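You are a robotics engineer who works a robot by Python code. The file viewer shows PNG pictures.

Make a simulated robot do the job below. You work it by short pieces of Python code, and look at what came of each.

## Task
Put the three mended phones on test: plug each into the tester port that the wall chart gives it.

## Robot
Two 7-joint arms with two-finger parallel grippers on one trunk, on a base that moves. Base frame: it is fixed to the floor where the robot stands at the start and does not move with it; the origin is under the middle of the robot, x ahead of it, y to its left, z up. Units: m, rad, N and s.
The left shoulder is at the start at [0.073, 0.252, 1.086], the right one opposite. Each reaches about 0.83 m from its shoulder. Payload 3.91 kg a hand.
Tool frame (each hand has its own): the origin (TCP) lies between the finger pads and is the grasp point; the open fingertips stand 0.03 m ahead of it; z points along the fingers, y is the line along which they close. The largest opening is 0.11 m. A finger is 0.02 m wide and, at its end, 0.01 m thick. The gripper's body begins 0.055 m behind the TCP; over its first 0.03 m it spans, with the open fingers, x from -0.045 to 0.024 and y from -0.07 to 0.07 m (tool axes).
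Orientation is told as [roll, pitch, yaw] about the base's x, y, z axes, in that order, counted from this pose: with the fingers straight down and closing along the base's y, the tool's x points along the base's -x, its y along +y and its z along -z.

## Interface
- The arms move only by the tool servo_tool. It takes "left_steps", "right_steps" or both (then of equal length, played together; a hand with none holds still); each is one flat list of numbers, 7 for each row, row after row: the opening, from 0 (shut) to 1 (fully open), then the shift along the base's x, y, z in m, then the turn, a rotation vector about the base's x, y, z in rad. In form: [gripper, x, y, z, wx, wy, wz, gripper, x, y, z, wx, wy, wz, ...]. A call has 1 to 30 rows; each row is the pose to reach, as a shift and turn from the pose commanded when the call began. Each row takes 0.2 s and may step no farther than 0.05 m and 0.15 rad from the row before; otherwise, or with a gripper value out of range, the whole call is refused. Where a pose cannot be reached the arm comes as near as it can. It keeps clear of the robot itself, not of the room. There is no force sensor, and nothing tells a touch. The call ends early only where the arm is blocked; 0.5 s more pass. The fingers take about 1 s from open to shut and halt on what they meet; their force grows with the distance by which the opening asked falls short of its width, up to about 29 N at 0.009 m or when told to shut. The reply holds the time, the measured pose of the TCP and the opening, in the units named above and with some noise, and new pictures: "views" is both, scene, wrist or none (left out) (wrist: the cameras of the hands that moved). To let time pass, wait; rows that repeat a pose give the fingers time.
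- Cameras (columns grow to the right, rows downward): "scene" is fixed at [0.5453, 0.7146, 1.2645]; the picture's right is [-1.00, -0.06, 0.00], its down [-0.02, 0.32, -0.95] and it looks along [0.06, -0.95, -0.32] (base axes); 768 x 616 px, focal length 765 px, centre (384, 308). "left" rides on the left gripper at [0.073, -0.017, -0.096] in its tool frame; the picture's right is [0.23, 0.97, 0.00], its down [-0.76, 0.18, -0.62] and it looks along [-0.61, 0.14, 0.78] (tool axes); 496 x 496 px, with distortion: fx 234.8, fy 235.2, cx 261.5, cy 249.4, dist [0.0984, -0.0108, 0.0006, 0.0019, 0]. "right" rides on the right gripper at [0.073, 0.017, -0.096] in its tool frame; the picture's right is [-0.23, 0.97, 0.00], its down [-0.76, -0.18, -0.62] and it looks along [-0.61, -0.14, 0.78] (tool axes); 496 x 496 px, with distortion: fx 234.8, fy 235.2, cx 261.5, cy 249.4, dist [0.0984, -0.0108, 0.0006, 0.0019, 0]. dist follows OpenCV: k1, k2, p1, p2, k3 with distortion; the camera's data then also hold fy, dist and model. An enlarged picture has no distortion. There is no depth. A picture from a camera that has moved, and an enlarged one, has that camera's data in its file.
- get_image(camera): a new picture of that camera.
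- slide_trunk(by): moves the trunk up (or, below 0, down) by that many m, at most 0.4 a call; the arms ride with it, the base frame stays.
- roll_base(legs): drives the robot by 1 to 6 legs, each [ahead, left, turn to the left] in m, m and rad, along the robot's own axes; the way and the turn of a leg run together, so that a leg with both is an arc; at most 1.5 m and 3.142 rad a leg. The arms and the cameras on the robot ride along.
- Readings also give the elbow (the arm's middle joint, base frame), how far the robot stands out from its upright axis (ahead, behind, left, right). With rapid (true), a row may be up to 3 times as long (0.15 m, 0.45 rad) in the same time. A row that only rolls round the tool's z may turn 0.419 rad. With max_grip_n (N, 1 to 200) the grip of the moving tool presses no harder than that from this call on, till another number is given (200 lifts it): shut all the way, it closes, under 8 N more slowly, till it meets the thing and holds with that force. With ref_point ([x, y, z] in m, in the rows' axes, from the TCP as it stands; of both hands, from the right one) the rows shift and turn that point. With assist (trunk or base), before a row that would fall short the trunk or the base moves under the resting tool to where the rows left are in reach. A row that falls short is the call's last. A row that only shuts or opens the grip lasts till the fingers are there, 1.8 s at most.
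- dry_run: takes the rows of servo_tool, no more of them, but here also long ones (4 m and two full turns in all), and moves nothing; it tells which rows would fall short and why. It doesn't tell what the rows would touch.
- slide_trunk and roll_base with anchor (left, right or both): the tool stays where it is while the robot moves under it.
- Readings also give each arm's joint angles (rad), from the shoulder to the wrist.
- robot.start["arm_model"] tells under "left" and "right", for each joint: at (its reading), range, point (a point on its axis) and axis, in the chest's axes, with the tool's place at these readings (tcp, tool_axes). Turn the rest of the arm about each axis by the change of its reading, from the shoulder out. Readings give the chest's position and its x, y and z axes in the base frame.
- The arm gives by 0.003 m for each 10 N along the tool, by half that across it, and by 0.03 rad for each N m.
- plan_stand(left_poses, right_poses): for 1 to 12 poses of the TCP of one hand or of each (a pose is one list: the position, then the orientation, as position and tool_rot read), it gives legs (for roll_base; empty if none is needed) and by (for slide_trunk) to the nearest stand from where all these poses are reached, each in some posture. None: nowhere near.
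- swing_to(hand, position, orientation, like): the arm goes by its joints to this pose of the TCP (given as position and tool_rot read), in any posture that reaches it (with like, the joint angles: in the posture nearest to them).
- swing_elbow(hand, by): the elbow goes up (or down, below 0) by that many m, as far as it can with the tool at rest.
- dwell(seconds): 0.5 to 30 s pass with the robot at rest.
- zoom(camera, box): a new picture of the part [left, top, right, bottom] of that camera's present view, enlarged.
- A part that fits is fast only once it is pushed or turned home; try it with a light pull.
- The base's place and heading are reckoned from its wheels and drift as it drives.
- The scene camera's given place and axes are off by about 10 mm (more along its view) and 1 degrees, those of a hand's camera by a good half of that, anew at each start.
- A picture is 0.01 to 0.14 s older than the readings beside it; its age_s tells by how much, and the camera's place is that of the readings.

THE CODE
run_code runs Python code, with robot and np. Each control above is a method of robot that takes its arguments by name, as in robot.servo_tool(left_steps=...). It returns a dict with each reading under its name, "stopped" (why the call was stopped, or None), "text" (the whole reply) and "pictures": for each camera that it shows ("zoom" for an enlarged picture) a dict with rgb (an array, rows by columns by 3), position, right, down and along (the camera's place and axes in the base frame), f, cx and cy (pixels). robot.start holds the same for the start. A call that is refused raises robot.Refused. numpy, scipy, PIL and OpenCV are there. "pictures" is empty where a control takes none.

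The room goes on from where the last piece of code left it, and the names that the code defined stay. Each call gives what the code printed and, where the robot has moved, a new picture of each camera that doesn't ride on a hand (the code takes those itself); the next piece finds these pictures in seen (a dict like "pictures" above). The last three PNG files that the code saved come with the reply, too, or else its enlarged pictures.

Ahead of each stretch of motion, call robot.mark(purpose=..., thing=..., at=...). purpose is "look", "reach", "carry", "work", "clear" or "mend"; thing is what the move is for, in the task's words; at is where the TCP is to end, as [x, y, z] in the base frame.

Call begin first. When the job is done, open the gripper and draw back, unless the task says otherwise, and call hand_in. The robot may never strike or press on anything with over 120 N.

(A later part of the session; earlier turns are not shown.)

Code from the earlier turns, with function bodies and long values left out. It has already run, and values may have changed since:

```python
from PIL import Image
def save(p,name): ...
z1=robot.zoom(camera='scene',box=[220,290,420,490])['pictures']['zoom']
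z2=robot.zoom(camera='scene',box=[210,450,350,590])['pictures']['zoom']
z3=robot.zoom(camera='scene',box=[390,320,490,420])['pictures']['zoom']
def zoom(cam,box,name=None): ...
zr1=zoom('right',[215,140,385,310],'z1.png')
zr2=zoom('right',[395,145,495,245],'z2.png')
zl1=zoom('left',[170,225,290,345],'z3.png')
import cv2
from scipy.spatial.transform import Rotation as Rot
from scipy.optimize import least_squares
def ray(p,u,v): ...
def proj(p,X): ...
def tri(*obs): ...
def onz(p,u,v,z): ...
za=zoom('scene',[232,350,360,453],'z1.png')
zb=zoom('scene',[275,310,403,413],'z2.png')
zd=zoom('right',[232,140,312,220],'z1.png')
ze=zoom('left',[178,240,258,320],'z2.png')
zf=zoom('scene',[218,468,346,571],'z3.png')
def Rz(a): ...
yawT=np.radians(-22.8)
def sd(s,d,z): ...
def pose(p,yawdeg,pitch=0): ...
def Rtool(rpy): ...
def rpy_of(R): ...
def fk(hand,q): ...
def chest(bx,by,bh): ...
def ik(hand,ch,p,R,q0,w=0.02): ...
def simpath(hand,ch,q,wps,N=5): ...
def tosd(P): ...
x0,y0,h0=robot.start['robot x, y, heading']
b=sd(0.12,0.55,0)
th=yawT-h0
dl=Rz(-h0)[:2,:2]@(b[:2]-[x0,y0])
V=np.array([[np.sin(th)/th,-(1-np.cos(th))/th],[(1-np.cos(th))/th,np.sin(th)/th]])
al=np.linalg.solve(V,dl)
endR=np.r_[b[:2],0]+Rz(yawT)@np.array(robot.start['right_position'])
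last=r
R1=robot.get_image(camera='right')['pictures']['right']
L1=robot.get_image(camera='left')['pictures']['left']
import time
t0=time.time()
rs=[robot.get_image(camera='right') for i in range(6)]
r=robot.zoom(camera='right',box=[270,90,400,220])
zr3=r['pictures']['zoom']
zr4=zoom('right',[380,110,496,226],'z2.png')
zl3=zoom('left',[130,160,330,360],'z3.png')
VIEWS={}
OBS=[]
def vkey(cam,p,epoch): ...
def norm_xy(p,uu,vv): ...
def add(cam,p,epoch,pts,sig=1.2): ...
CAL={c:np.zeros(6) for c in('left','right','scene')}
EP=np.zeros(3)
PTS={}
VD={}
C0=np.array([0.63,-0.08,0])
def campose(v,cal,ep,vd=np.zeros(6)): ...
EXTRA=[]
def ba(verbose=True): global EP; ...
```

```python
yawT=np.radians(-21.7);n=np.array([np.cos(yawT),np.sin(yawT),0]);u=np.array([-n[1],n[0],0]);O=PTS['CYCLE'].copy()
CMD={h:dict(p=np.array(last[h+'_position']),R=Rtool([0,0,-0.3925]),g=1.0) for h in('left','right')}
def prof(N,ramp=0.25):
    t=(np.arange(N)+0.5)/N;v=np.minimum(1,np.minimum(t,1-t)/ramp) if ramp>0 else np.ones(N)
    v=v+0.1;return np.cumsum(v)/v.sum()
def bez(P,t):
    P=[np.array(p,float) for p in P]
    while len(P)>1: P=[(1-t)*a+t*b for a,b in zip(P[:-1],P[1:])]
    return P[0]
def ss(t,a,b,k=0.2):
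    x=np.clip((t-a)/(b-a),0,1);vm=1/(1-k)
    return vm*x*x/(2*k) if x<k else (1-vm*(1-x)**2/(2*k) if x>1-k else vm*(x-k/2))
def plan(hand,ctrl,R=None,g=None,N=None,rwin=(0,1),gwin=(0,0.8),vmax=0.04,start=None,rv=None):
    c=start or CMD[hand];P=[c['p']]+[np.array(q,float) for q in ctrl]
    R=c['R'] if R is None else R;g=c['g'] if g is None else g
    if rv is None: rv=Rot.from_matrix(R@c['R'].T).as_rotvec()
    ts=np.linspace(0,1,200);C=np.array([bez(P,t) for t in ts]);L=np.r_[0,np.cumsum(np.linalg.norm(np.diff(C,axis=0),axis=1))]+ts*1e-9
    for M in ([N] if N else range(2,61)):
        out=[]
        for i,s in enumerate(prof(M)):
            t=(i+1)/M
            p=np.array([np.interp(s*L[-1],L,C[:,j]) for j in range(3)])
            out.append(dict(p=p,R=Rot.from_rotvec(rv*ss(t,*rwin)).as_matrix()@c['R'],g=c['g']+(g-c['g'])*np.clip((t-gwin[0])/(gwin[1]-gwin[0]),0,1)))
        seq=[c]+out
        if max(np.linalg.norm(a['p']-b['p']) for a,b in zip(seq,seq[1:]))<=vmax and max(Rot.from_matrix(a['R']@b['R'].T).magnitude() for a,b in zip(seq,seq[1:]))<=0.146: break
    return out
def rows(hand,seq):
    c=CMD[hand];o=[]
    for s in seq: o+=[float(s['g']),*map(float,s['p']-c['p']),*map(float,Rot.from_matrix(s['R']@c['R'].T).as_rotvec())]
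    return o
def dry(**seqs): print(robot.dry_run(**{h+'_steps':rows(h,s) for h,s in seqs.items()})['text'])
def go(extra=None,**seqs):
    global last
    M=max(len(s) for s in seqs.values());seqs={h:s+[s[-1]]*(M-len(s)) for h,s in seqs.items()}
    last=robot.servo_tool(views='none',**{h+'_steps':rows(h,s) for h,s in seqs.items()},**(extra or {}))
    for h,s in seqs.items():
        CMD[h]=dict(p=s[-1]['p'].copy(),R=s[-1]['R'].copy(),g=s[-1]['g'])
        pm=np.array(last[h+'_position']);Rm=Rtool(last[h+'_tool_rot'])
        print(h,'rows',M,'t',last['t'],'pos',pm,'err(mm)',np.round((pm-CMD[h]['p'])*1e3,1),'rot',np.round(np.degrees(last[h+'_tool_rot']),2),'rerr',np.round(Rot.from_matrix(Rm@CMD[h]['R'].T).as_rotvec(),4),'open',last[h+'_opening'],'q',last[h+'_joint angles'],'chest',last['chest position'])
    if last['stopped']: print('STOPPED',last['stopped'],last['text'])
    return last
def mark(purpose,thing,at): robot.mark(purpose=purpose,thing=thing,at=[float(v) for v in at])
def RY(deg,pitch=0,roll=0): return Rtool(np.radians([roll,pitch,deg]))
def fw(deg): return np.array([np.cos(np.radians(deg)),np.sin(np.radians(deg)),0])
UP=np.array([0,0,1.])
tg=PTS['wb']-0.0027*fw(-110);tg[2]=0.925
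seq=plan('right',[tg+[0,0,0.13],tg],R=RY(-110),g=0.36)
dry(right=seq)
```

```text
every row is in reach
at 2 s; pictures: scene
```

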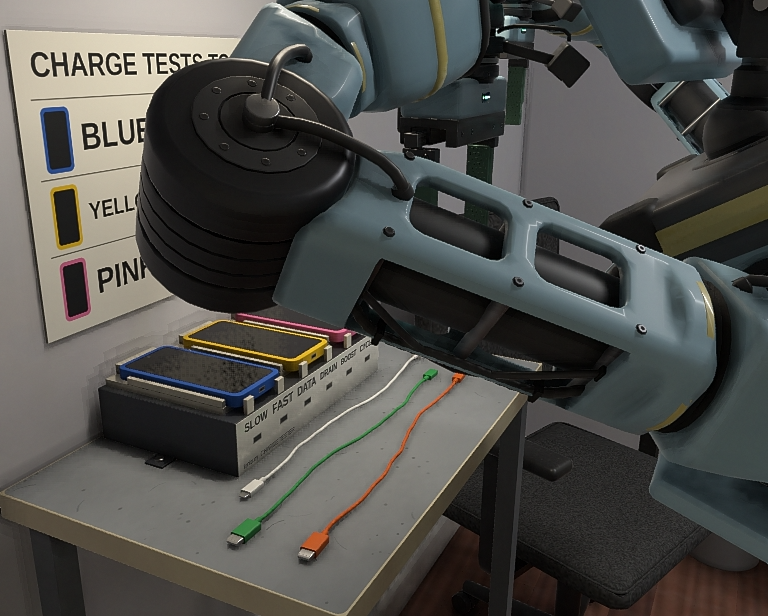

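```python
def tiles(cam,size=124,x0=0,x1=496,y0=0,y1=372):
    out=[]
    for y in range(y0,y1,size):
        for x in range(x0,x1,size):
            out.append(robot.zoom(camera=cam,box=[x,y,min(x+size,496),min(y+size,496)])['pictures']['zoom'])
    return out
TR1=tiles('right',x0=248);TL1=tiles('left',x1=372)
fr1=zoom('right',[135,215,218,298]);fr2=zoom('right',[345,175,428,258])
fl1=zoom('left',[100,160,183,243]);fl2=zoom('left',[330,208,413,291])
def side(ps,name): Image.fromarray(np.hstack([np.asarray(p['rgb'] if isinstance(p,dict) else p) for p in ps]).astype(np.uint8)).save(name)
side([fr1,fr2],'z1.png');side([fl1,fl2],'z2.png')
readR1=dict(last)
for h,p in (('right',fr1),('left',fl1)):
    Rt=Rtool(last[h+'_tool_rot']);print(h,Rt.T@(p['position']-np.array(last[h+'_position'])),Rt.T@p['right'],Rt.T@p['down'],Rt.T@p['along'])
```

```text
right [ 0.0725  0.0179 -0.0975] [-0.2268  0.974   0.0003] [-0.762  -0.1773 -0.6228] [-0.6065 -0.1414  0.7825]
left [ 0.0725 -0.0174 -0.0963] [ 0.2251  0.9744 -0.0004] [-0.7619  0.1758 -0.6233] [-0.6072  0.1406  0.7821]
at 2 s; pictures: z1.png, z2.png
```

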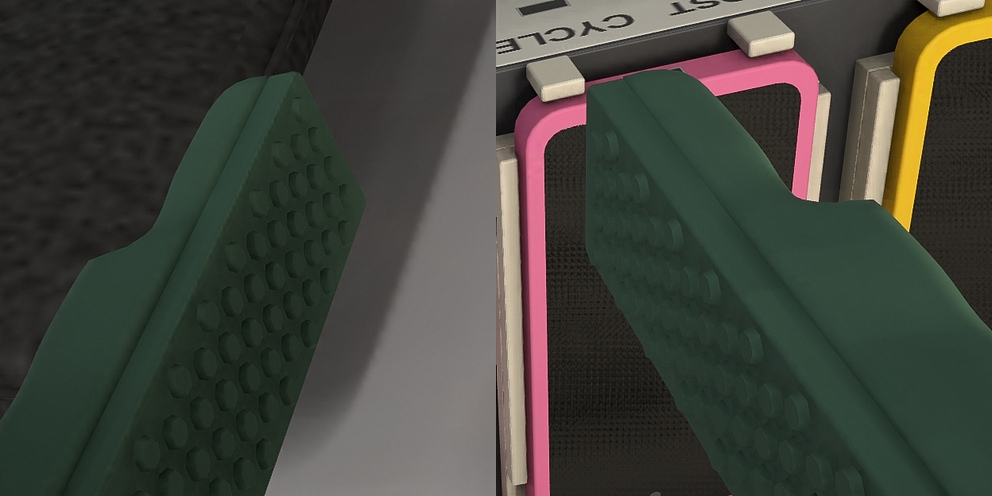

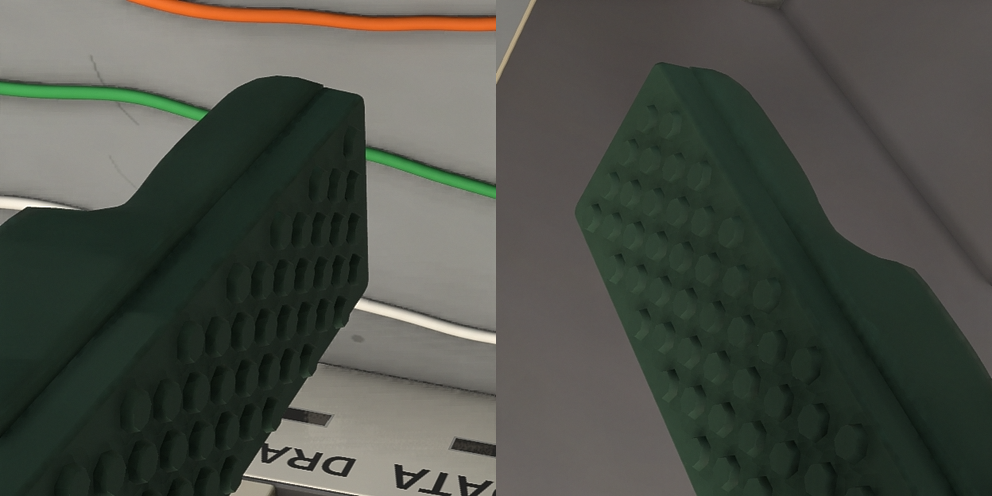

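```python
mark('reach',"the white cable's tester plug",tg-[0,0,0.045])
r=go(right=seq)
R2=robot.get_image(camera='right')['pictures']['right'];save(R2,'r.png')
zr5=zoom('right',[180,120,340,280],'z1.png')
```

```text
right rows 14 t 5.4 pos [ 0.5649 -0.3077  0.9255] err(mm) [ 0.  -2.   0.5] rot [  -0.11   -0.11 -109.95] rerr [-0.0012  0.0026  0.0009] open 0.0392 q [2.452, 0.731, -1.951, 1.751, 1.801, -1.388, 2.473] chest [0.2139, 0.0791, 1.0956]
at 5 s; pictures: scene, r.png, z1.png
```

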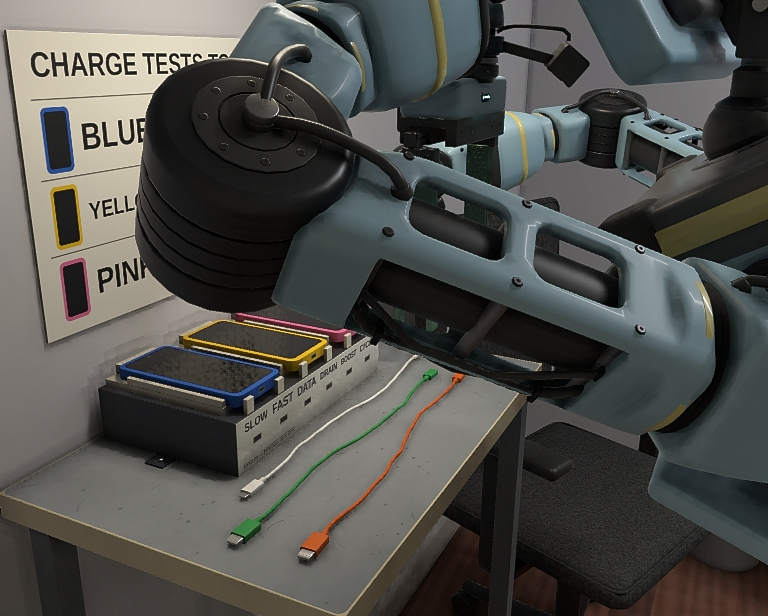

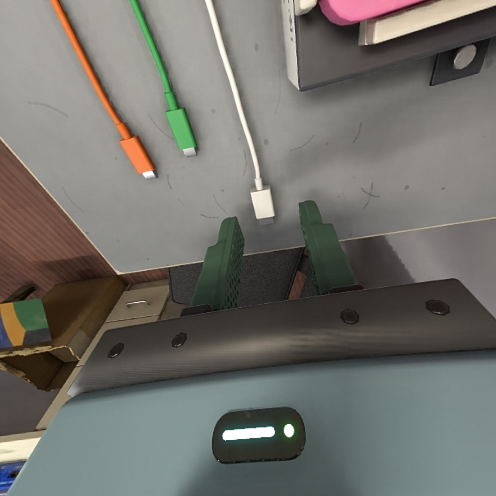

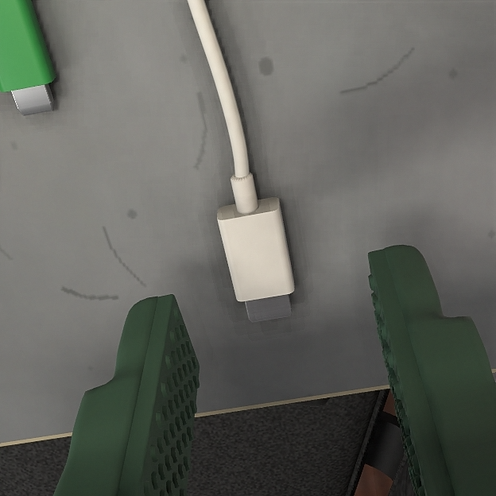

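```python
TR2=tiles('right',y1=248)
fr3=zoom('right',[195,190,278,273]);fr4=zoom('right',[275,188,358,271])
def fix(cam,p,epoch=1):
    k=vkey(cam,p,epoch);pos,R=campose(VIEWS[k],CAL[cam],EP,VD.get(k,np.zeros(6)))
    q=dict(p);q.update(position=pos,right=R[:,0],down=R[:,1],along=R[:,2]);q['cx']=p['cx']-0.5;q['cy']=p['cy']-0.5
    return q
def projN(p,X):
    c=(X-p['position'])@np.array([p['right'],p['down'],p['along']]).T
    xy=c[...,:2]/c[...,2:]
    if p.get('dist') is not None:
        k1,k2,p1,p2,k3=p['dist'];x,y=xy[...,0],xy[...,1];r2=x*x+y*y;rad=1+k1*r2+k2*r2*r2
        xy=np.stack([x*rad+2*p1*x*y+p2*(r2+2*x*x),y*rad+p1*(r2+2*y*y)+2*p2*x*y],-1)
    uv=xy*[p['f'],p.get('fy',p['f'])]+[p['cx'],p['cy']]
    uv[c[...,2]<0.01]=-1e4
    return uv
def plane_img(ps,org,ex,ey,W,H,res):
    jj,ii=np.meshgrid(np.arange(W),np.arange(H));X=org+jj[...,None]*res*ex+ii[...,None]*res*ey
    out=np.zeros((H,W,3),np.uint8)
    for p in ps:
        uv=projN(p,X).astype(np.float32);h,w=p['rgb'].shape[:2]
        m=(uv[...,0]>=0)&(uv[...,0]<=w-1)&(uv[...,1]>=0)&(uv[...,1]<=h-1)
        if m.any():
            im=cv2.remap(np.asarray(p['rgb']).astype(np.uint8),uv[...,0],uv[...,1],cv2.INTER_LINEAR);out[m]=im[m]
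    return out
ZT=0.849
def ortho(cam,ps,epoch=1,z=None,s0=0.42,s1=-0.18,d0=-0.12,d1=0.21,res=0.0005):
    org=sd(s0,d0,ZT if z is None else z)
    return plane_img([fix(cam,p,epoch) for p in ps],org,-u,-n,int((s0-s1)/res),int((d1-d0)/res),res),org
a,_=ortho('right',TR1);b,_=ortho('right',TR2);c,_=ortho('left',TL1)
Image.fromarray(np.vstack([a,b,c])).save('o.png');side([fr3,fr4],'z1.png')
```

```text
at 5 s; pictures: o.png, z1.png
```

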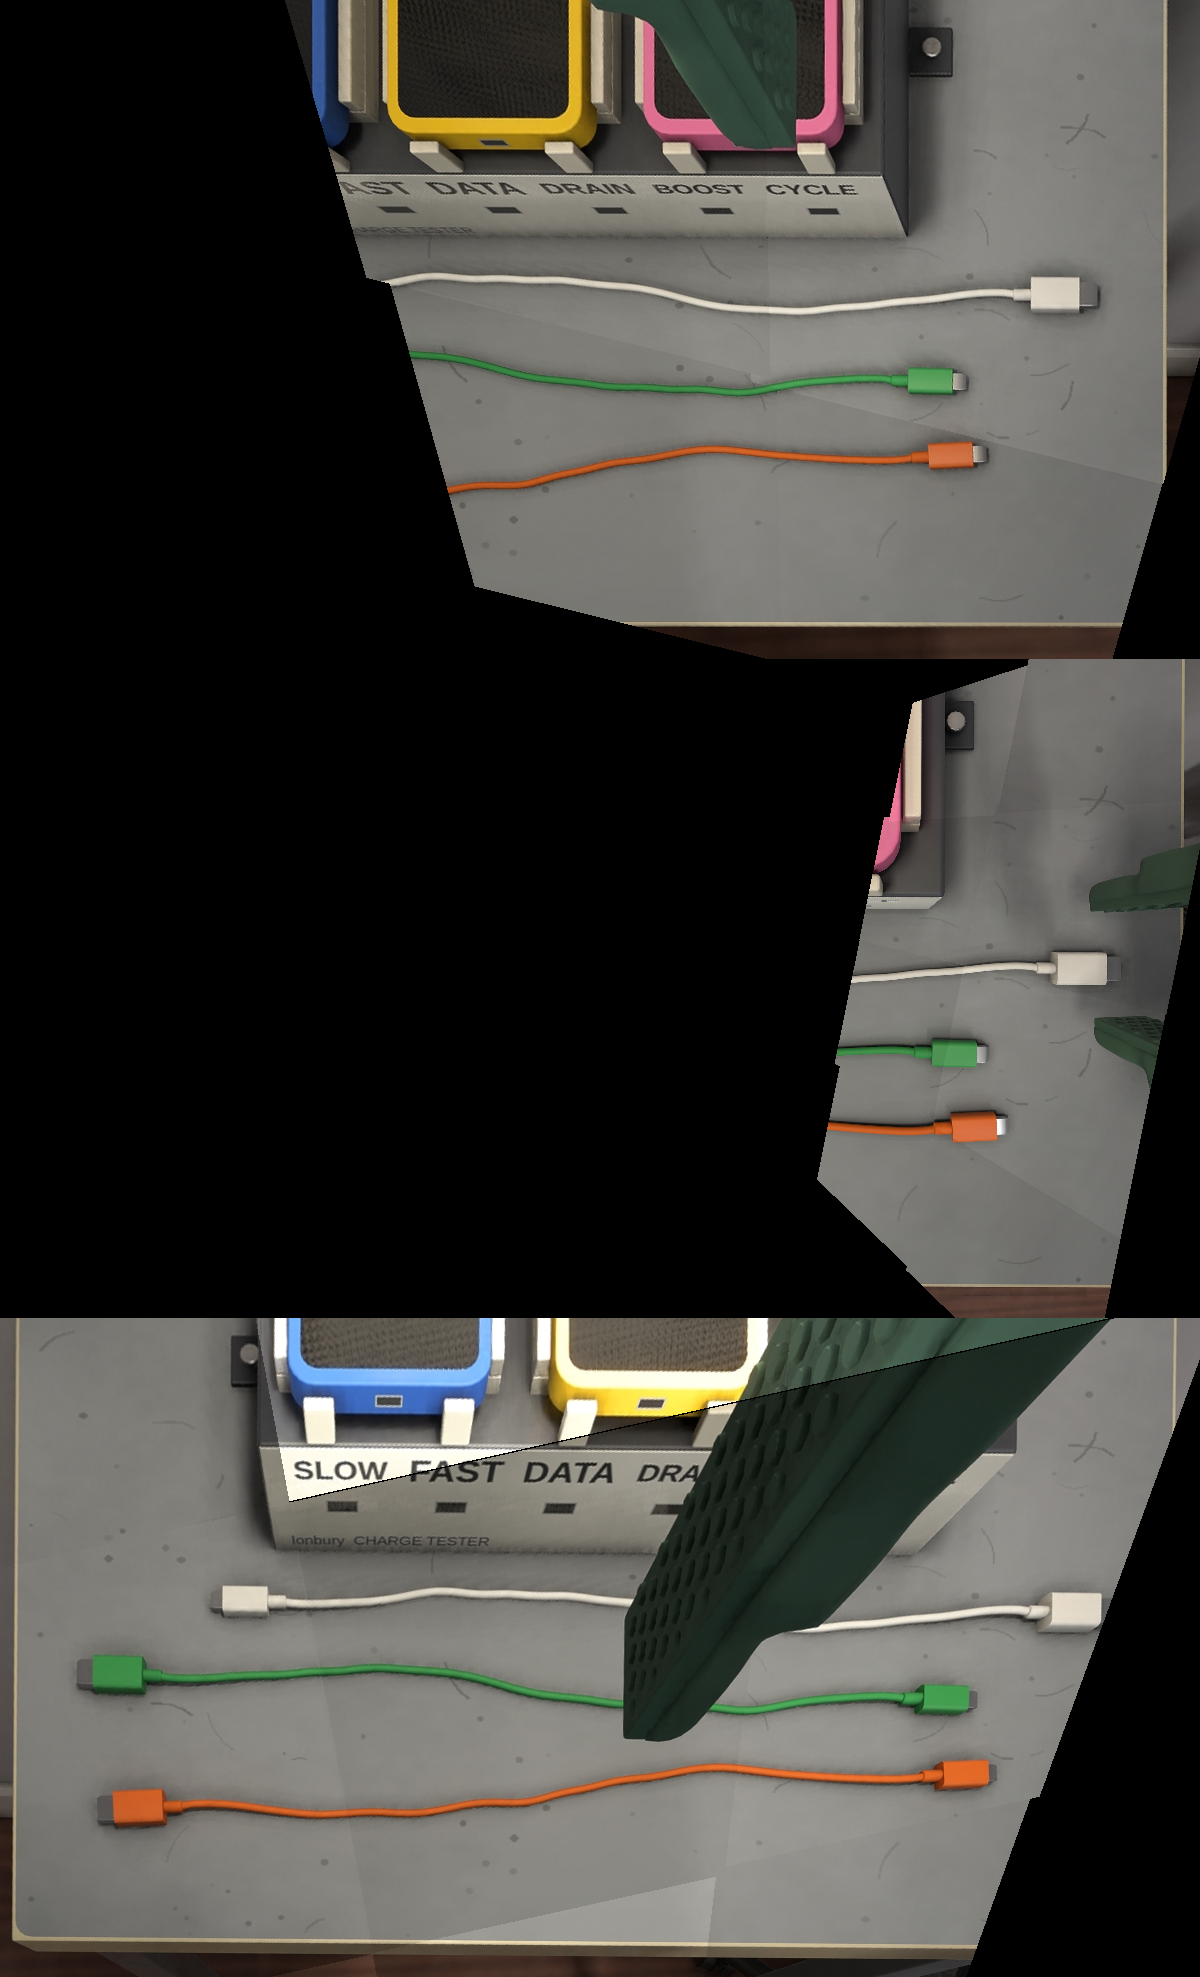

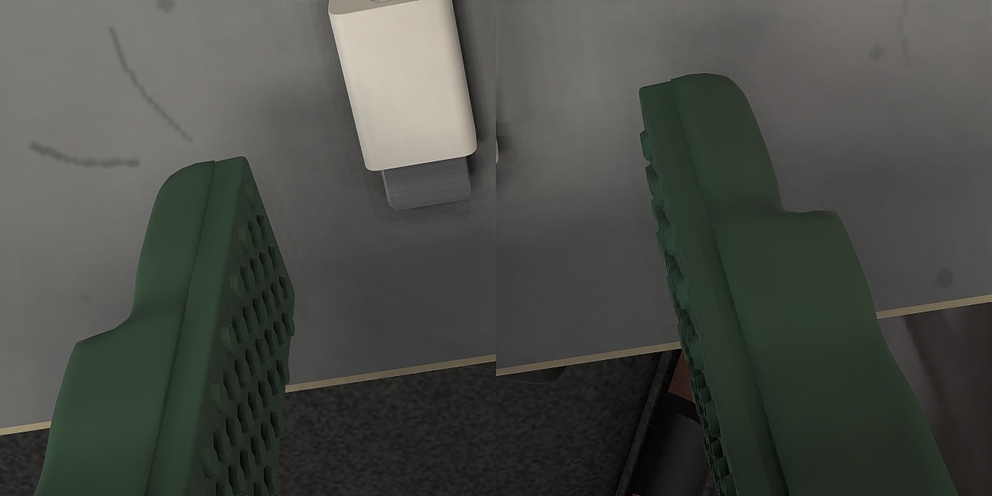

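```python
from scipy import ndimage as ndi
def speckles(cam,ps,epoch=1,res=0.00025):
    out=[]
    for p in ps:
        q=fix(cam,p,epoch);h,w=p['rgb'].shape[:2]
        cs=[]
        for a,b in [(0,0),(w,0),(0,h),(w,h),(w/2,0),(0,h/2),(w,h/2),(w/2,h)]:
            o,d=ray(q,a,b)
            if d[2]<-0.05: cs.append(tosd(o+d*(ZT-o[2])/d[2]))
        if len(cs)<4: continue
        cs=np.array(cs);s0=min(cs[:,0].max(),0.41);s1=max(cs[:,0].min(),-0.16);d0=max(cs[:,1].min(),-0.15);d1=min(cs[:,1].max(),0.188)
        if s0-s1<0.01 or d1-d0<0.01: continue
        org=sd(s0,d0,ZT);im=plane_img([q],org,-u,-n,int((s0-s1)/res),int((d1-d0)/res),res).astype(np.float32)
        g=im.mean(2)+1;sat=(im.max(2)-im.min(2))/g
        bg=ndi.median_filter(g[::4,::4],9);bg=cv2.resize(bg,(g.shape[1],g.shape[0]))
        rel=ndi.gaussian_filter(g,1.5)/bg
        bad=(ndi.gaussian_filter(sat,1.5)>0.16)|(g<35)|(rel>1.13)|(rel<0.62)
        bad=ndi.binary_dilation(bad,iterations=14)
        lg=np.log(g);s=3.5
        Lxx=ndi.gaussian_filter(lg,s,order=(0,2));Lyy=ndi.gaussian_filter(lg,s,order=(2,0));Lxy=ndi.gaussian_filter(lg,s,order=(1,1))
        tr=(Lxx+Lyy)*s*s;det=(Lxx*Lyy-Lxy**2)*s**4
        pk=(tr==ndi.maximum_filter(tr,15))&(tr>0.035)&(det>0.2*tr*tr)&~bad
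        pk[:14]=0;pk[-14:]=0;pk[:,:14]=0;pk[:,-14:]=0
        for i,j in zip(*np.nonzero(pk)):
            dj=0.5*(tr[i,j-1]-tr[i,j+1])/(tr[i,j-1]-2*tr[i,j]+tr[i,j+1]);di=0.5*(tr[i-1,j]-tr[i+1,j])/(tr[i-1,j]-2*tr[i,j]+tr[i+1,j])
            X=org-(j+dj)*res*u-(i+di)*res*n;S=tosd(X)
            if -0.045<S[0]<0.295 and S[1]<0.004: continue
            if any(np.linalg.norm(X-o[0])<0.0015 for o in out): continue
            c=(X-q['position'])@np.array([q['right'],q['down'],q['along']]).T
            out.append((X,vkey(cam,p,epoch),c[0]/c[2],c[1]/c[2],0.00022/c[2],tr[i,j]))
    return out
MAP={}
def match(sp,rad=0.015,tol=0.0017,new=True):
    A=np.array([s[0][:2] for s in sp]);sh=np.zeros(2);nm=list(MAP);cnt=0
    if MAP:
        B=np.array([(PTS[m] if m in PTS else MAP[m])[:2] for m in nm]);D=(B[None]-A[:,None]).reshape(-1,2);D=D[np.linalg.norm(D,axis=1)<rad]
        if len(D)==0: print('no candidates');return
        votes=[(np.linalg.norm(D-d,axis=1)<tol).sum() for d in D];sh=D[np.argmax(votes)];sh=D[np.linalg.norm(D-sh,axis=1)<tol].mean(0)
    for s,a in zip(sp,A):
        m=None
        if nm:
            e=np.linalg.norm(B-(a+sh),axis=1)
            if e.min()<tol: m=nm[e.argmin()];cnt+=1
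            elif e.min()<0.004: continue
        if m is None:
            if not new: continue
            m='_m%d'%len(MAP);MAP[m]=np.r_[a+sh,ZT];PTS[m]=MAP[m].copy()
        if not any(o[0]==s[1] and o[1]==m for o in OBS): OBS.append((s[1],m,s[2],s[3],s[4]))
    print('speckles',len(sp),'matched',cnt,'shift',sh)
spL1=speckles('left',TL1);spR1=speckles('right',TR1);spR2=speckles('right',TR2)
match(spR1);match(spL1,tol=0.002);match(spR2,tol=0.002)
spS=speckles('scene',[z1,z2,z3,zf],0);match(spS,tol=0.003,new=False)
spR0=speckles('right',[zd,zr1,zr2],0);match(spR0,tol=0.002,new=False)
spL0=speckles('left',[ze,zl1],0);match(spL0,tol=0.002,new=False)
```

```text
speckles 28 matched 0 shift [0. 0.]
speckles 50 matched 18 shift [0.0011 0.0015]
speckles 15 matched 11 shift [0.0083 0.0071]
speckles 30 matched 27 shift [0.0009 0.0028]
speckles 40 matched 35 shift [-0.0001  0.0002]
speckles 16 matched 11 shift [-0.0017  0.0014]
at 5 s; pictures: none, as the robot has not moved
```

```python
def orth(M): U,_,Vt=np.linalg.svd(np.array(M,float));return U@Vt
TC={'right':(np.array([0.0727,0.0173,-0.0964]),orth(np.array([[-0.2265,0.974,0],[-0.762,-0.177,-0.623],[-0.607,-0.141,0.782]]).T)),
    'left':(np.array([0.0727,-0.0173,-0.0964]),orth(np.array([[0.2265,0.974,0],[-0.762,0.177,-0.623],[-0.607,0.141,0.782]]).T))}
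FOBS=[]
def addf(cam,p,opening,sx,sy,a,b): FOBS.append((cam,opening,sx,sy,*norm_xy(p,a+0.5,b+0.5),2.5/p['f']))
addf('right',fr1,0.11,1,-1,301,72);addf('right',fr1,0.11,-1,-1,366,200);addf('right',fr2,0.11,1,1,91,87);addf('right',fr2,0.11,-1,1,90,253)
addf('right',fr3,0.0392,1,-1,247,156);addf('right',fr3,0.0392,-1,-1,296,297);addf('right',fr4,0.0392,1,1,143,88)
addf('left',fl1,0.1103,1,-1,364,95);addf('left',fl1,0.1103,-1,-1,369,283);addf('left',fl2,0.1103,1,1,161,62);addf('left',fl2,0.1103,-1,1,78,212)
GL=np.array([ZT,0.01,0.0,0.03])  # table z, finger half width, pad offset, tip z
def camtool(cam,cal=None):
    cal=CAL[cam] if cal is None else cal;p0,R0_=TC[cam]
    return p0+R0_@cal[:3],R0_@Rot.from_rotvec(cal[3:]).as_matrix()
PORTS=['CYCLE','BOOST','DRAIN','DATA','FAST','SLOW']
def ba(verbose=True):
    global EP,ZT,GL
    cnt={}
    for o in OBS: cnt[o[1]]=cnt.get(o[1],0)+1
    ob=[o for o in OBS if cnt[o[1]]>1]
    names=sorted({o[1] for o in ob});keys=[k for k in VIEWS if any(o[0]==k for o in ob)]
    for nm in names:
        if nm not in PTS:
            A=np.eye(3)*1e-9;bb=np.zeros(3)
            for k,m,x,y,s in ob:
                if m==nm:
                    pos,R=campose(VIEWS[k],CAL[VIEWS[k]['cam']],EP);d=R@[x,y,1];d/=np.linalg.norm(d);M=np.eye(3)-np.outer(d,d);A+=M;bb+=M@pos
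            PTS[nm]=np.linalg.solve(A,bb)
    cams=['left','right','scene'];ni={m:i for i,m in enumerate(names)};im=[ni[m] for m in names if m.startswith('_m')];ip=[ni[m] for m in PORTS]
    x0=np.r_[np.concatenate([CAL[c] for c in cams]),EP,GL,np.concatenate([VD.get(k,np.zeros(6)) for k in keys]),np.concatenate([PTS[m] for m in names])]
    grp={k:[o for o in ob if o[0]==k] for k in keys}
    arr={k:(np.array([ni[o[1]] for o in g]),np.array([o[2:4] for o in g]),np.array([o[4] for o in g])) for k,g in grp.items()}
    def un(x): return {c:x[6*i:6*i+6] for i,c in enumerate(cams)},x[18:21],x[21:25],x[25:25+6*len(keys)].reshape(-1,6),x[25+6*len(keys):].reshape(-1,3)
    def f(x):
        cal,ep,gl,vd,P=un(x);res=[]
        for j,k in enumerate(keys):
            v=VIEWS[k];pos,R=campose(v,cal[v['cam']],ep,vd[j]);ii,xy,s=arr[k]
            c=(P[ii]-pos)@R;res.append(((c[:,:2]/c[:,2:]-xy)/s[:,None]).ravel())
        ct={c:camtool(c,cal[c]) for c in cams[:2]}
        for cam,op,sx,sy,xx,yy,s in FOBS:
            c=(np.array([sx*gl[1],sy*(op/2+gl[2]),gl[3]])-ct[cam][0])@ct[cam][1];res.append((c[:2]/c[2]-[xx,yy])/s)
        for c in cams:
            sc=1 if c=='scene' else 0.55
            res.append(cal[c]/(sc*np.array([.008,.008,.014,.014,.014,.014])))
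        res.append(ep/[.005,.005,.01]);res.append((vd/np.array([.0007]*3+[.0017]*3)).ravel())
        res.append((P[im,2]-gl[0])/0.0001);res.append((gl[1:]-[0.01,0,0.03])/[.0005,.0007,.0004])
        Q=P[ip];res.append((np.diff(Q,2,axis=0)/0.0001).ravel());res.append(np.diff(Q[:,2])/0.00005)
        return np.concatenate(res)
    r=least_squares(f,x0,x_scale=0.001,loss='soft_l1',f_scale=2.,max_nfev=25)
    cal,EP,GL,vd,P=un(r.x);CAL.update(cal);ZT=GL[0]
    for j,k in enumerate(keys): VD[k]=vd[j]
    for m in names: PTS[m]=P[ni[m]]
    for m in MAP: PTS[m][2]=ZT
    cov=np.linalg.pinv(r.jac.T@r.jac);sg=un(np.sqrt(np.diag(cov)))
    if verbose:
        print('cost',r.cost,'n',len(r.fun),'ep',EP,'GL',GL,'+-',sg[2])
        for c in cams: print(c,CAL[c],'+-',sg[0][c])
        for m in names:
            if not m.startswith('_'): print(m,PTS[m],'+-',sg[4][ni[m]])
        i=0
        for k in keys:
            print(k[:4],len(grp[k]),'vd',VD[k])
            for o in grp[k]:
                e=r.fun[i:i+2];i+=2
                if np.abs(e).max()>4: print(' outlier',o[1],e)
        print('finger res',np.round(r.fun[i:i+2*len(FOBS)],1))
t0=time.time();ba();print(time.time()-t0)
```

```text
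cost 43.21229335425227 n 516 ep [0.0025 0.0044 0.0084] GL [0.8506 0.0097 0.0007 0.03  ] +- [0.0011 0.0001 0.0002 0.0004]
left [ 0.0006  0.0014  0.0047  0.0029  0.0019 -0.0029] +- [0.0003 0.0004 0.0007 0.0019 0.0018 0.0014]
right [-0.0046 -0.0023 -0.0114  0.001  -0.0094  0.0029] +- [0.0003 0.0004 0.0008 0.0018 0.0016 0.0014]
scene [-0.0009  0.0001  0.002   0.0065  0.0032 -0.012 ] +- [0.002  0.0013 0.0019 0.0018 0.0025 0.002 ]
BOOST [ 0.6442 -0.1745  0.8806] +- [0.0006 0.0006 0.0011]
CYCLE [ 0.6254 -0.2207  0.8806] +- [0.0006 0.0006 0.0011]
DATA [ 0.6819 -0.082   0.8806] +- [0.0007 0.0006 0.0011]
DRAIN [ 0.6631 -0.1282  0.8806] +- [0.0007 0.0006 0.0011]
FAST [ 0.7008 -0.0357  0.8806] +- [0.0007 0.0007 0.0011]
SLOW [0.7196 0.0105 0.8806] +- [0.0008 0.0007 0.0011]
blue [ 0.7174 -0.0099  0.9274] +- [0.0009 0.0012 0.0011]
gb [0.7013 0.1376 0.8591] +- [0.001  0.0009 0.0013]
gs [ 0.5404 -0.2363  0.8578] +- [0.0007 0.0007 0.0014]
ob [0.6371 0.1528 0.8586] +- [0.001  0.001  0.0013]
os [ 0.5023 -0.232   0.8583] +- [0.0007 0.0007 0.0014]
pink [ 0.6384 -0.2043  0.9276] +- [0.0007 0.001  0.0011]
wb [ 0.5563 -0.3097  0.8593] +- [0.0008 0.0008 0.0015]
ws [0.7135 0.0663 0.8571] +- [0.001  0.0009 0.0013]
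yellow [ 0.6781 -0.1076  0.9273] +- [0.0007 0.0006 0.001 ]
('scene', np.float64(0.5453), np.float64(0.7146), np.float64(1.2645)) 42 vd [ 0.     -0.     -0.     -0.0001  0.0002  0.    ]
('right', np.float64(0.3591), np.float64(-0.2365), np.float64(1.3016)) 45 vd [-0.0001  0.0004  0.      0.001   0.0003  0.0006]
('left', np.float64(0.2687), np.float64(0.1127), np.float64(1.2411)) 14 vd [ 0.0001 -0.0003 -0.0004 -0.0001  0.0007 -0.0001]
('right', np.float64(0.4045), np.float64(-0.2527), np.float64(1.3019)) 34 vd [-0.0004 -0.0004 -0.0004 -0.0013  0.0006 -0.0006]
('left', np.float64(0.4548), np.float64(0.1022), np.float64(1.24)) 42 vd [-0.0001  0.0002  0.0008  0.0001 -0.0007 -0.0004]
('right', np.float64(0.6061), np.float64(-0.2454), np.float64(1.0223)) 11 vd [ 0.0004  0.0001  0.0001  0.0001 -0.0002  0.0003]
finger res [-0.7 -0.7  0.6  0.5  0.2  0.6 -0.1 -0.2 -0.2 -0.  -0.1 -0.6  0.1  0.6  0.3 -0.  -0.1  0.6 -0.  -0.3 -0.1 -0.4]
5.339428663253784
at 5 s; pictures: none, as the robot has not moved
```

```python
O=PTS['CYCLE'].copy();u=PTS['SLOW']-PTS['CYCLE'];u[2]=0;print('pitch',np.linalg.norm(u)/5);u/=np.linalg.norm(u);n=np.array([u[1],-u[0],0]);yawT=np.arctan2(n[1],n[0]);YT=np.degrees(yawT);print(YT)
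for m in ['pink','yellow','blue']: print(m,tosd(PTS[m]))
# plug frame: origin = centre of body's front face, x forward, y left, z up
BIG=dict(L=0.024,W=0.017,H=0.009,r=0.0018,Lt=0.009,Wt=0.013,Ht=0.0052,tp=0.003,cy=0.001,cz=0.0012)
SML=dict(L=0.022,W=0.013,H=0.008,r=0.0018,Lt=0.007,Wt=0.009,Ht=0.0032,tp=0.003,cy=0.001,cz=0.0008)
def rrect(x,W,H,r):
    o=[]
    for k,(a,b) in enumerate([(1,1),(-1,1),(-1,-1),(1,-1)]):
        for t in np.linspace(0,np.pi/2,4)+k*np.pi/2: o.append([x,a*(W/2-r)+r*np.cos(t),b*(H/2-r)+r*np.sin(t)])
    return np.array(o+[o[0]])
def plug_lines(M):
    A=rrect(0,M['W'],M['H'],M['r']);B=rrect(-M['L'],M['W'],M['H'],M['r'])
    T0=rrect(0,M['Wt'],M['Ht'],0);T1=rrect(M['Lt']-M['tp'],M['Wt'],M['Ht'],0);T2=rrect(M['Lt'],M['Wt']-2*M['cy'],M['Ht']-2*M['cz'],0)
    return [A,B,T2]+[np.array([A[i],B[i]]) for i in (1,6,9,14)]+[np.array([T0[i],T1[i],T2[i]]) for i in (0,4,8,12)]
def draw(q,lines,col=(255,0,0),img=None,sc=1):
    im=cv2.resize(np.asarray(q['rgb']).astype(np.uint8),None,fx=sc,fy=sc,interpolation=cv2.INTER_CUBIC) if img is None else img
    for l in lines:
        uv=(projN(q,np.array(l,float))+0.5)*sc-0.5;cv2.polylines(im,[np.round(uv*16).astype(np.int32)],False,col,1,cv2.LINE_AA,4)
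    return im
def plug_at(M,p,R): return [p+l@R.T for l in plug_lines(M)]
def zat(cam,X,size=83):
    base=robot.get_image(camera=cam)['pictures'][cam];c=projN(fix(cam,base),np.array([X]))[0];h,w=base['rgb'].shape[:2]
    sx=size;sy=size*h/w
    a=float(np.clip(c[0]-sx/2,0,w-sx));b=float(np.clip(c[1]-sy/2,0,h-sy))
    return zoom(cam,[a,b,a+sx,b+sy])
zp=zat('right',PTS['wb'],83);q=fix('right',zp)
q5=fix('right',zr5)
for z in (0.0085,):
    P=[onz(q5,*c,ZT+z) for c in [(237,301),(296,291),(219,221),(281,209)]];print(np.array(P))
fc=(P[0]+P[1])/2;bc=(P[2]+P[3])/2;yw=np.degrees(np.arctan2(*(fc-bc)[[1,0]]));print(fc,yw,np.linalg.norm(fc-bc),np.linalg.norm(P[0]-P[1]))
pw=np.r_[fc[:2],ZT+0.0045]
side([zp,draw(q,plug_at(BIG,pw,Rz(np.radians(yw))))],'z1.png')
qs=fix('scene',z3,0);Image.fromarray(draw(qs,plug_at(BIG,pw,Rz(np.radians(yw))),sc=3)[400:850,520:1050]).save('z2.png')
```

```text
pitch 0.04994427849815315
-22.17343165435691
pink [ 0.0202 -0.0059  0.9276]
yellow [ 0.1247 -0.0061  0.9273]
blue [ 0.23   -0.0056  0.9274]
[[ 0.5461 -0.3181  0.8591]
 [ 0.561  -0.3241  0.8591]
 [ 0.5554 -0.2966  0.8591]
 [ 0.5699 -0.3024  0.8591]]
[ 0.5535 -0.3211  0.8591] -112.80800702350106 0.023473287002734027 0.016017943073946182
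at 5 s; pictures: z1.png, z2.png
```

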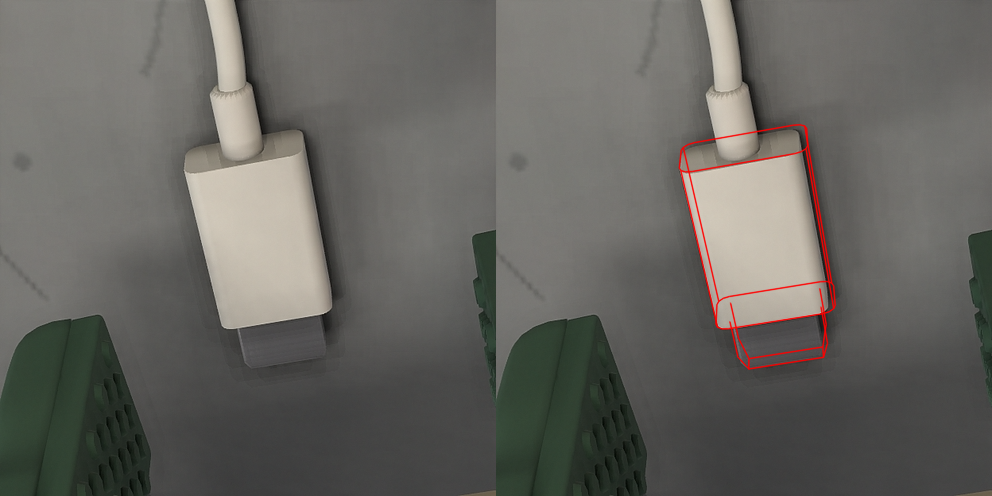

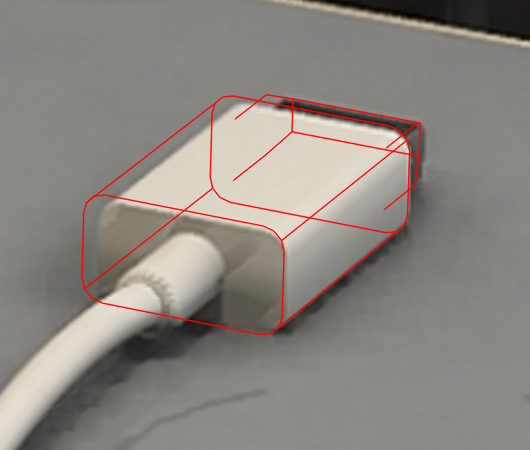

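```python
def plug_samples(M,p,R,q,back=True):
    # returns list of (group, i, j, t): edges of the hull of body and tongue, as model vertex indices
    V=plug_verts(M);uv=projN(q,p+V@R.T);out=[]
    hb=cv2.convexHull(uv[:32].astype(np.float32),returnPoints=False).ravel();polyb=uv[hb].astype(np.float32)
    ht=cv2.convexHull(uv[32:].astype(np.float32),returnPoints=False).ravel()+32;polyt=uv[ht].astype(np.float32)
    camx=(R.T@(q['position']-p))[0]
    def addE(i,j,test):
        Ln=np.linalg.norm(uv[i]-uv[j]);k=max(1,int(Ln/4))
        if Ln<1.5: return
        for t in (np.arange(k)+0.5)/k:
            x=uv[i]*(1-t)+uv[j]*t
            if test(x): out.append((i,j,t))
    ins=lambda poly,x:cv2.pointPolygonTest(poly,(float(x[0]),float(x[1])),True)
    for i,j in zip(hb,np.roll(hb,-1)): addE(i,j,(lambda x:ins(polyt,x)<-2) if camx>0 else (lambda x:True))
    for i,j in zip(ht,np.roll(ht,-1)): addE(i,j,lambda x:ins(polyb,x)<-3)
    if camx<-M['L'] and back:
        cz=(R.T@(q['position']-p))[2]
        for i in range(16,23): addE(i,i+1,lambda x:ins(polyb,x)>3)
    if camx>0:
        for i in range(0,7): addE(i,i+1,lambda x:ins(polyb,x)>3)
    return out
def plug_verts(M):
    A=rrect(0,M['W'],M['H'],M['r'])[:16];B=rrect(-M['L'],M['W'],M['H'],M['r'])[:16]
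    T=[rrect(0,M['Wt'],M['Ht'],0)[0:16:4],rrect(M['Lt']-M['tp'],M['Wt'],M['Ht'],0)[0:16:4],rrect(M['Lt'],M['Wt']-2*M['cy'],M['Ht']-2*M['cz'],0)[0:16:4]]
    return np.vstack([A,B]+T)
def edge_meas(M,p,R,q,rng,keep=None):
    S=plug_samples(M,p,R,q);V=plug_verts(M);uv=projN(q,p+V@R.T)
    im=cv2.GaussianBlur(np.asarray(q['rgb']).astype(np.float32),(0,0),0.8);res=[]
    ks=np.arange(-rng-1,rng+1.01,0.5)
    for i,j,t in S:
        if keep and not keep(V[i]*(1-t)+V[j]*t): continue
        x=uv[i]*(1-t)+uv[j]*t;e=uv[j]-uv[i];e/=np.linalg.norm(e);nn=np.array([e[1],-e[0]])
        pts=x[None,None]+ks[None,:,None]*nn+np.array([-1.5,0,1.5])[:,None,None]*e
        if pts.min()<1 or pts[...,0].max()>im.shape[1]-2 or pts[...,1].max()>im.shape[0]-2: continue
        pr=cv2.remap(im,pts[...,0].astype(np.float32),pts[...,1].astype(np.float32),cv2.INTER_LINEAR).mean(0)
        g=np.linalg.norm(pr[4:]-pr[:-4],axis=1);kk=ks[2:-2];k=np.argmax(g*np.exp(-0.5*(kk/(0.9*rng))**2))
        if g[k]<7: continue
        a,b=max(k-2,0),k+3;res.append((i,j,t,nn,x+nn*(g[a:b]**2@kk[a:b])/(g[a:b]**2).sum()))
    return res
def fitplug(M,qs,p,ypr,sig=(.005,.005,.0001,.2,.002,.002),dims=(),rngs=(12,8,5,3),keep=None,shift=0.,ontable=False):
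    # ypr = yaw,pitch,roll (rad)
    M=dict(M);x0=np.r_[p,ypr,[M[d] for d in dims],np.zeros(2*len(qs))];x=x0.copy();nd=len(dims)
    def un(x):
        Mx=dict(M);Mx.update(zip(dims,x[6:6+nd]));pp=x[:3].copy()
        if ontable: pp[2]+=Mx['H']/2-M['H']/2
        return Mx,pp,Rot.from_euler('ZYX',x[3:6]).as_matrix(),x[6+nd:].reshape(-1,2)
    for rng in rngs:
        Mx,pp,R,sh=un(x);ms=[]
        for q,s in zip(qs,sh):
            q2=dict(q);q2['cx']=q['cx']+s[0];q2['cy']=q['cy']+s[1];m=edge_meas(Mx,pp,R,q2,rng,keep);ms.append([np.array(c) for c in zip(*m)])
        def f(x):
            Mx,pp,R,sh=un(x);V=pp+plug_verts(Mx)@R.T;r=[]
            for q,s,(i,j,t,nn,xm) in zip(qs,sh,ms):
                r.append(((projN(q,V[i]*(1-t[:,None])+V[j]*t[:,None])+s-xm)*nn).sum(1)/1.0)
            pr=np.r_[(x[:6]-x0[:6])/sig,(x[6:6+nd]-x0[6:6+nd])/0.001,sh.ravel()/max(shift,1e-3)]
            r=np.concatenate(r);return np.r_[np.sign(r)*np.sqrt(np.log1p(r*r/(rng/3)**2))*(rng/3)*0.5,pr]
        rr=least_squares(f,x,x_scale=np.r_[[.001]*3,[.03]*3,[.001]*nd,[1]*(2*len(qs))]);x=rr.x
    Mx,pp,R,sh=un(x);return Mx,pp,x[3:6],R,sh
BIG.update(W=0.016,H=0.008,Wt=0.012,Ht=0.0045,Lt=0.009);SML.update(W=0.012,H=0.007,Wt=0.0083,Ht=0.003)
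def crop(q,X,half,sc):
    c=projN(q,np.array([X]))[0];a=int(max(0,c[0]-half));b=int(max(0,c[1]-half))
    im=np.zeros((2*half,2*half,3),np.uint8);t=np.asarray(q['rgb'])[b:b+2*half,a:a+2*half];im[:t.shape[0],:t.shape[1]]=t
    o=dict(q);o['rgb']=cv2.resize(im,None,fx=sc,fy=sc,interpolation=cv2.INTER_CUBIC);o['f']=q['f']*sc;o['cx']=(q['cx']-a+.5)*sc-.5;o['cy']=(q['cy']-b+.5)*sc-.5
    return o
allD=('L','W','H','Lt','Wt','Ht','cy','cz')
ims=[]
zgs=zat('right',PTS['gs'],83);zos=zat('right',PTS['os'],83)
for nm,M,yw,qs in [('wb',BIG,-112,[q,qs,fix('right',zd,0)]),('gb',BIG,68,[fix('scene',zf,0),fix('left',ze,0),fix('left',zl3)]),('gs',SML,-112,[fix('right',zgs),fix('scene',z3,0),fix('right',zd,0)]),('ws',SML,68,[fix('scene',zf,0),fix('left',ze,0),fix('left',zl3)])]:
    p0=PTS[nm]+fw(yw)*M['L']/2;p0[2]=ZT+M['H']/2
    Mx,pp,ypr,R,sh=fitplug(M,qs,p0,[np.radians(yw),0,0],dims=allD,shift=2,ontable=True)
    print(nm,{k:round(v*1e3,2) for k,v in Mx.items()},pp,np.degrees(ypr),sh.ravel())
    row=[]
    for qq,s in zip(qs,sh):
        q2=dict(qq);q2['cx']+=s[0];q2['cy']+=s[1];c=crop(q2,pp-R[:,0]*0.008,120,1.5);row.append(draw(c,plug_at(Mx,pp,R)))
    ims.append(np.hstack(row))
Image.fromarray(np.vstack(ims)).save('z1.png')
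```

```text
wb {'L': np.float64(23.94), 'W': np.float64(15.9), 'H': np.float64(8.32), 'r': 1.8, 'Lt': np.float64(10.18), 'Wt': np.float64(11.83), 'Ht': np.float64(4.38), 'tp': 3.0, 'cy': np.float64(0.55), 'cz': np.float64(1.2)} [ 0.5529 -0.3214  0.8547] [-112.5373   -0.0217   -0.0021] [-0.2242 -0.0571 -0.1399 -0.1407 -0.2561  0.1272]
gb {'L': np.float64(23.9), 'W': np.float64(15.96), 'H': np.float64(9.55), 'r': 1.8, 'Lt': np.float64(8.98), 'Wt': np.float64(12.93), 'Ht': np.float64(4.81), 'tp': 3.0, 'cy': np.float64(0.93), 'cz': np.float64(2.03)} [0.7063 0.1485 0.8553] [66.9819 -0.0226 -0.0089] [-0.415   2.1052 -2.4878 -1.6772 -1.1232  0.3681]
gs {'L': np.float64(21.88), 'W': np.float64(12.41), 'H': np.float64(6.96), 'r': 1.8, 'Lt': np.float64(6.6), 'Wt': np.float64(8.17), 'Ht': np.float64(2.62), 'tp': 3.0, 'cy': np.float64(0.35), 'cz': np.float64(1.05)} [ 0.5368 -0.2469  0.854 ] [-113.3037   -0.0191    0.0011] [ 0.1914 -0.0908  0.0266  0.3365 -0.0454 -0.3042]
ws {'L': np.float64(21.94), 'W': np.float64(12.41), 'H': np.float64(6.96), 'r': 1.8, 'Lt': np.float64(6.51), 'Wt': np.float64(8.38), 'Ht': np.float64(2.99), 'tp': 3.0, 'cy': np.float64(0.65), 'cz': np.float64(0.98)} [0.7173 0.0753 0.854 ] [67.5663  0.0038 -0.002 ] [-0.0661  0.0308  0.0013 -0.566   0.0679  0.4591]
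at 5 s; pictures: z1.png
```

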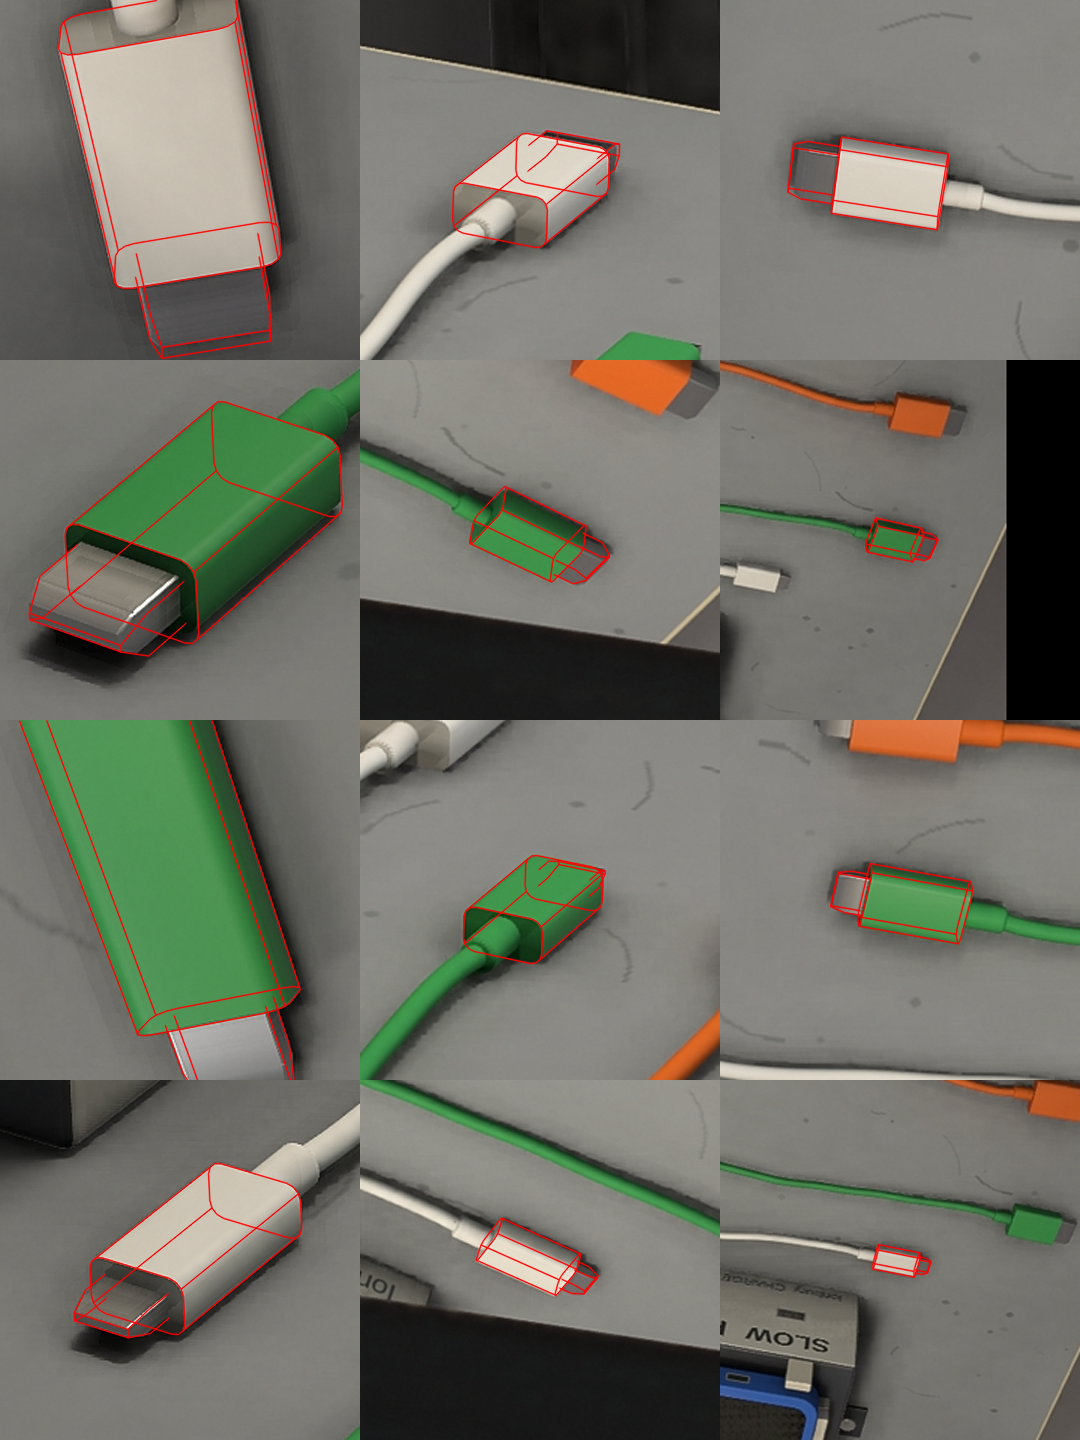

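```python
BIG.update(L=0.024,W=0.016,H=0.0083,Lt=0.010,Wt=0.012,Ht=0.0045,cy=0.0006,cz=0.0012);SML.update(L=0.022,W=0.0124,H=0.007,Lt=0.0066,Wt=0.0083,Ht=0.0027,cy=0.0005,cz=0.0008)
def tcp_from(cam,q):
    pc,Rc=camtool(cam);Rw=np.array([q['right'],q['down'],q['along']]).T;Rt=Rw@Rc.T
    return q['position']-Rt@pc,Rt
def fkw(hand,r=None):
    r=r or last;a,B,_=fk(hand,np.array(r[hand+'_joint angles']));Rc=orth(np.array(r['chest axes']).T)
    return Rc@a+np.array(r['chest position']),Rc@B
pt,Rt=tcp_from('right',q);print(pt,np.degrees(rpy_of(Rt)),'cmd',CMD['right']['p'],'fk',fkw('right')[0])
OFF={'right':pt-CMD['right']['p'],'left':np.zeros(3)};print(OFF)
wbp=np.array([0.5529,-0.3214,ZT+BIG['H']/2]);wby=-112.5
tg=wbp-0.0145*fw(wby);tg[2]=ZT+0.0313
mark('reach',"the white cable's tester plug",tg)
seq=plan('right',[tg-OFF['right']+[0,0,0.025],tg-OFF['right']],R=RY(wby),g=0.28,N=5)
r=go(right=seq)
R3=robot.get_image(camera='right')['pictures']['right'];save(R3,'r.png')
zp=zat('right',wbp-0.01*fw(wby),100);q=fix('right',zp)
side([zp,draw(q,plug_at(BIG,wbp,Rz(np.radians(wby))))],'z1.png')
```

```text
[ 0.5653 -0.3076  0.926 ] [  -0.12      0.0293 -109.9639] cmd [ 0.5649 -0.3057  0.925 ] fk [ 0.5641 -0.3076  0.9253]
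{'right': array([ 0.0004, -0.0019,  0.001 ]), 'left': array([0., 0., 0.])}
right rows 5 t 7.0 pos [ 0.5575 -0.3054  0.8792] err(mm) [-0.6  0.7 -1.7] rot [  -0.11    0.06 -112.41] rerr [0.0017 0.0015 0.0015] open 0.0304 q [2.375, 0.744, -1.979, 1.785, 1.723, -1.316, 2.55] chest [0.2138, 0.0791, 1.0956]
at 7 s; pictures: scene, r.png, z1.png
```

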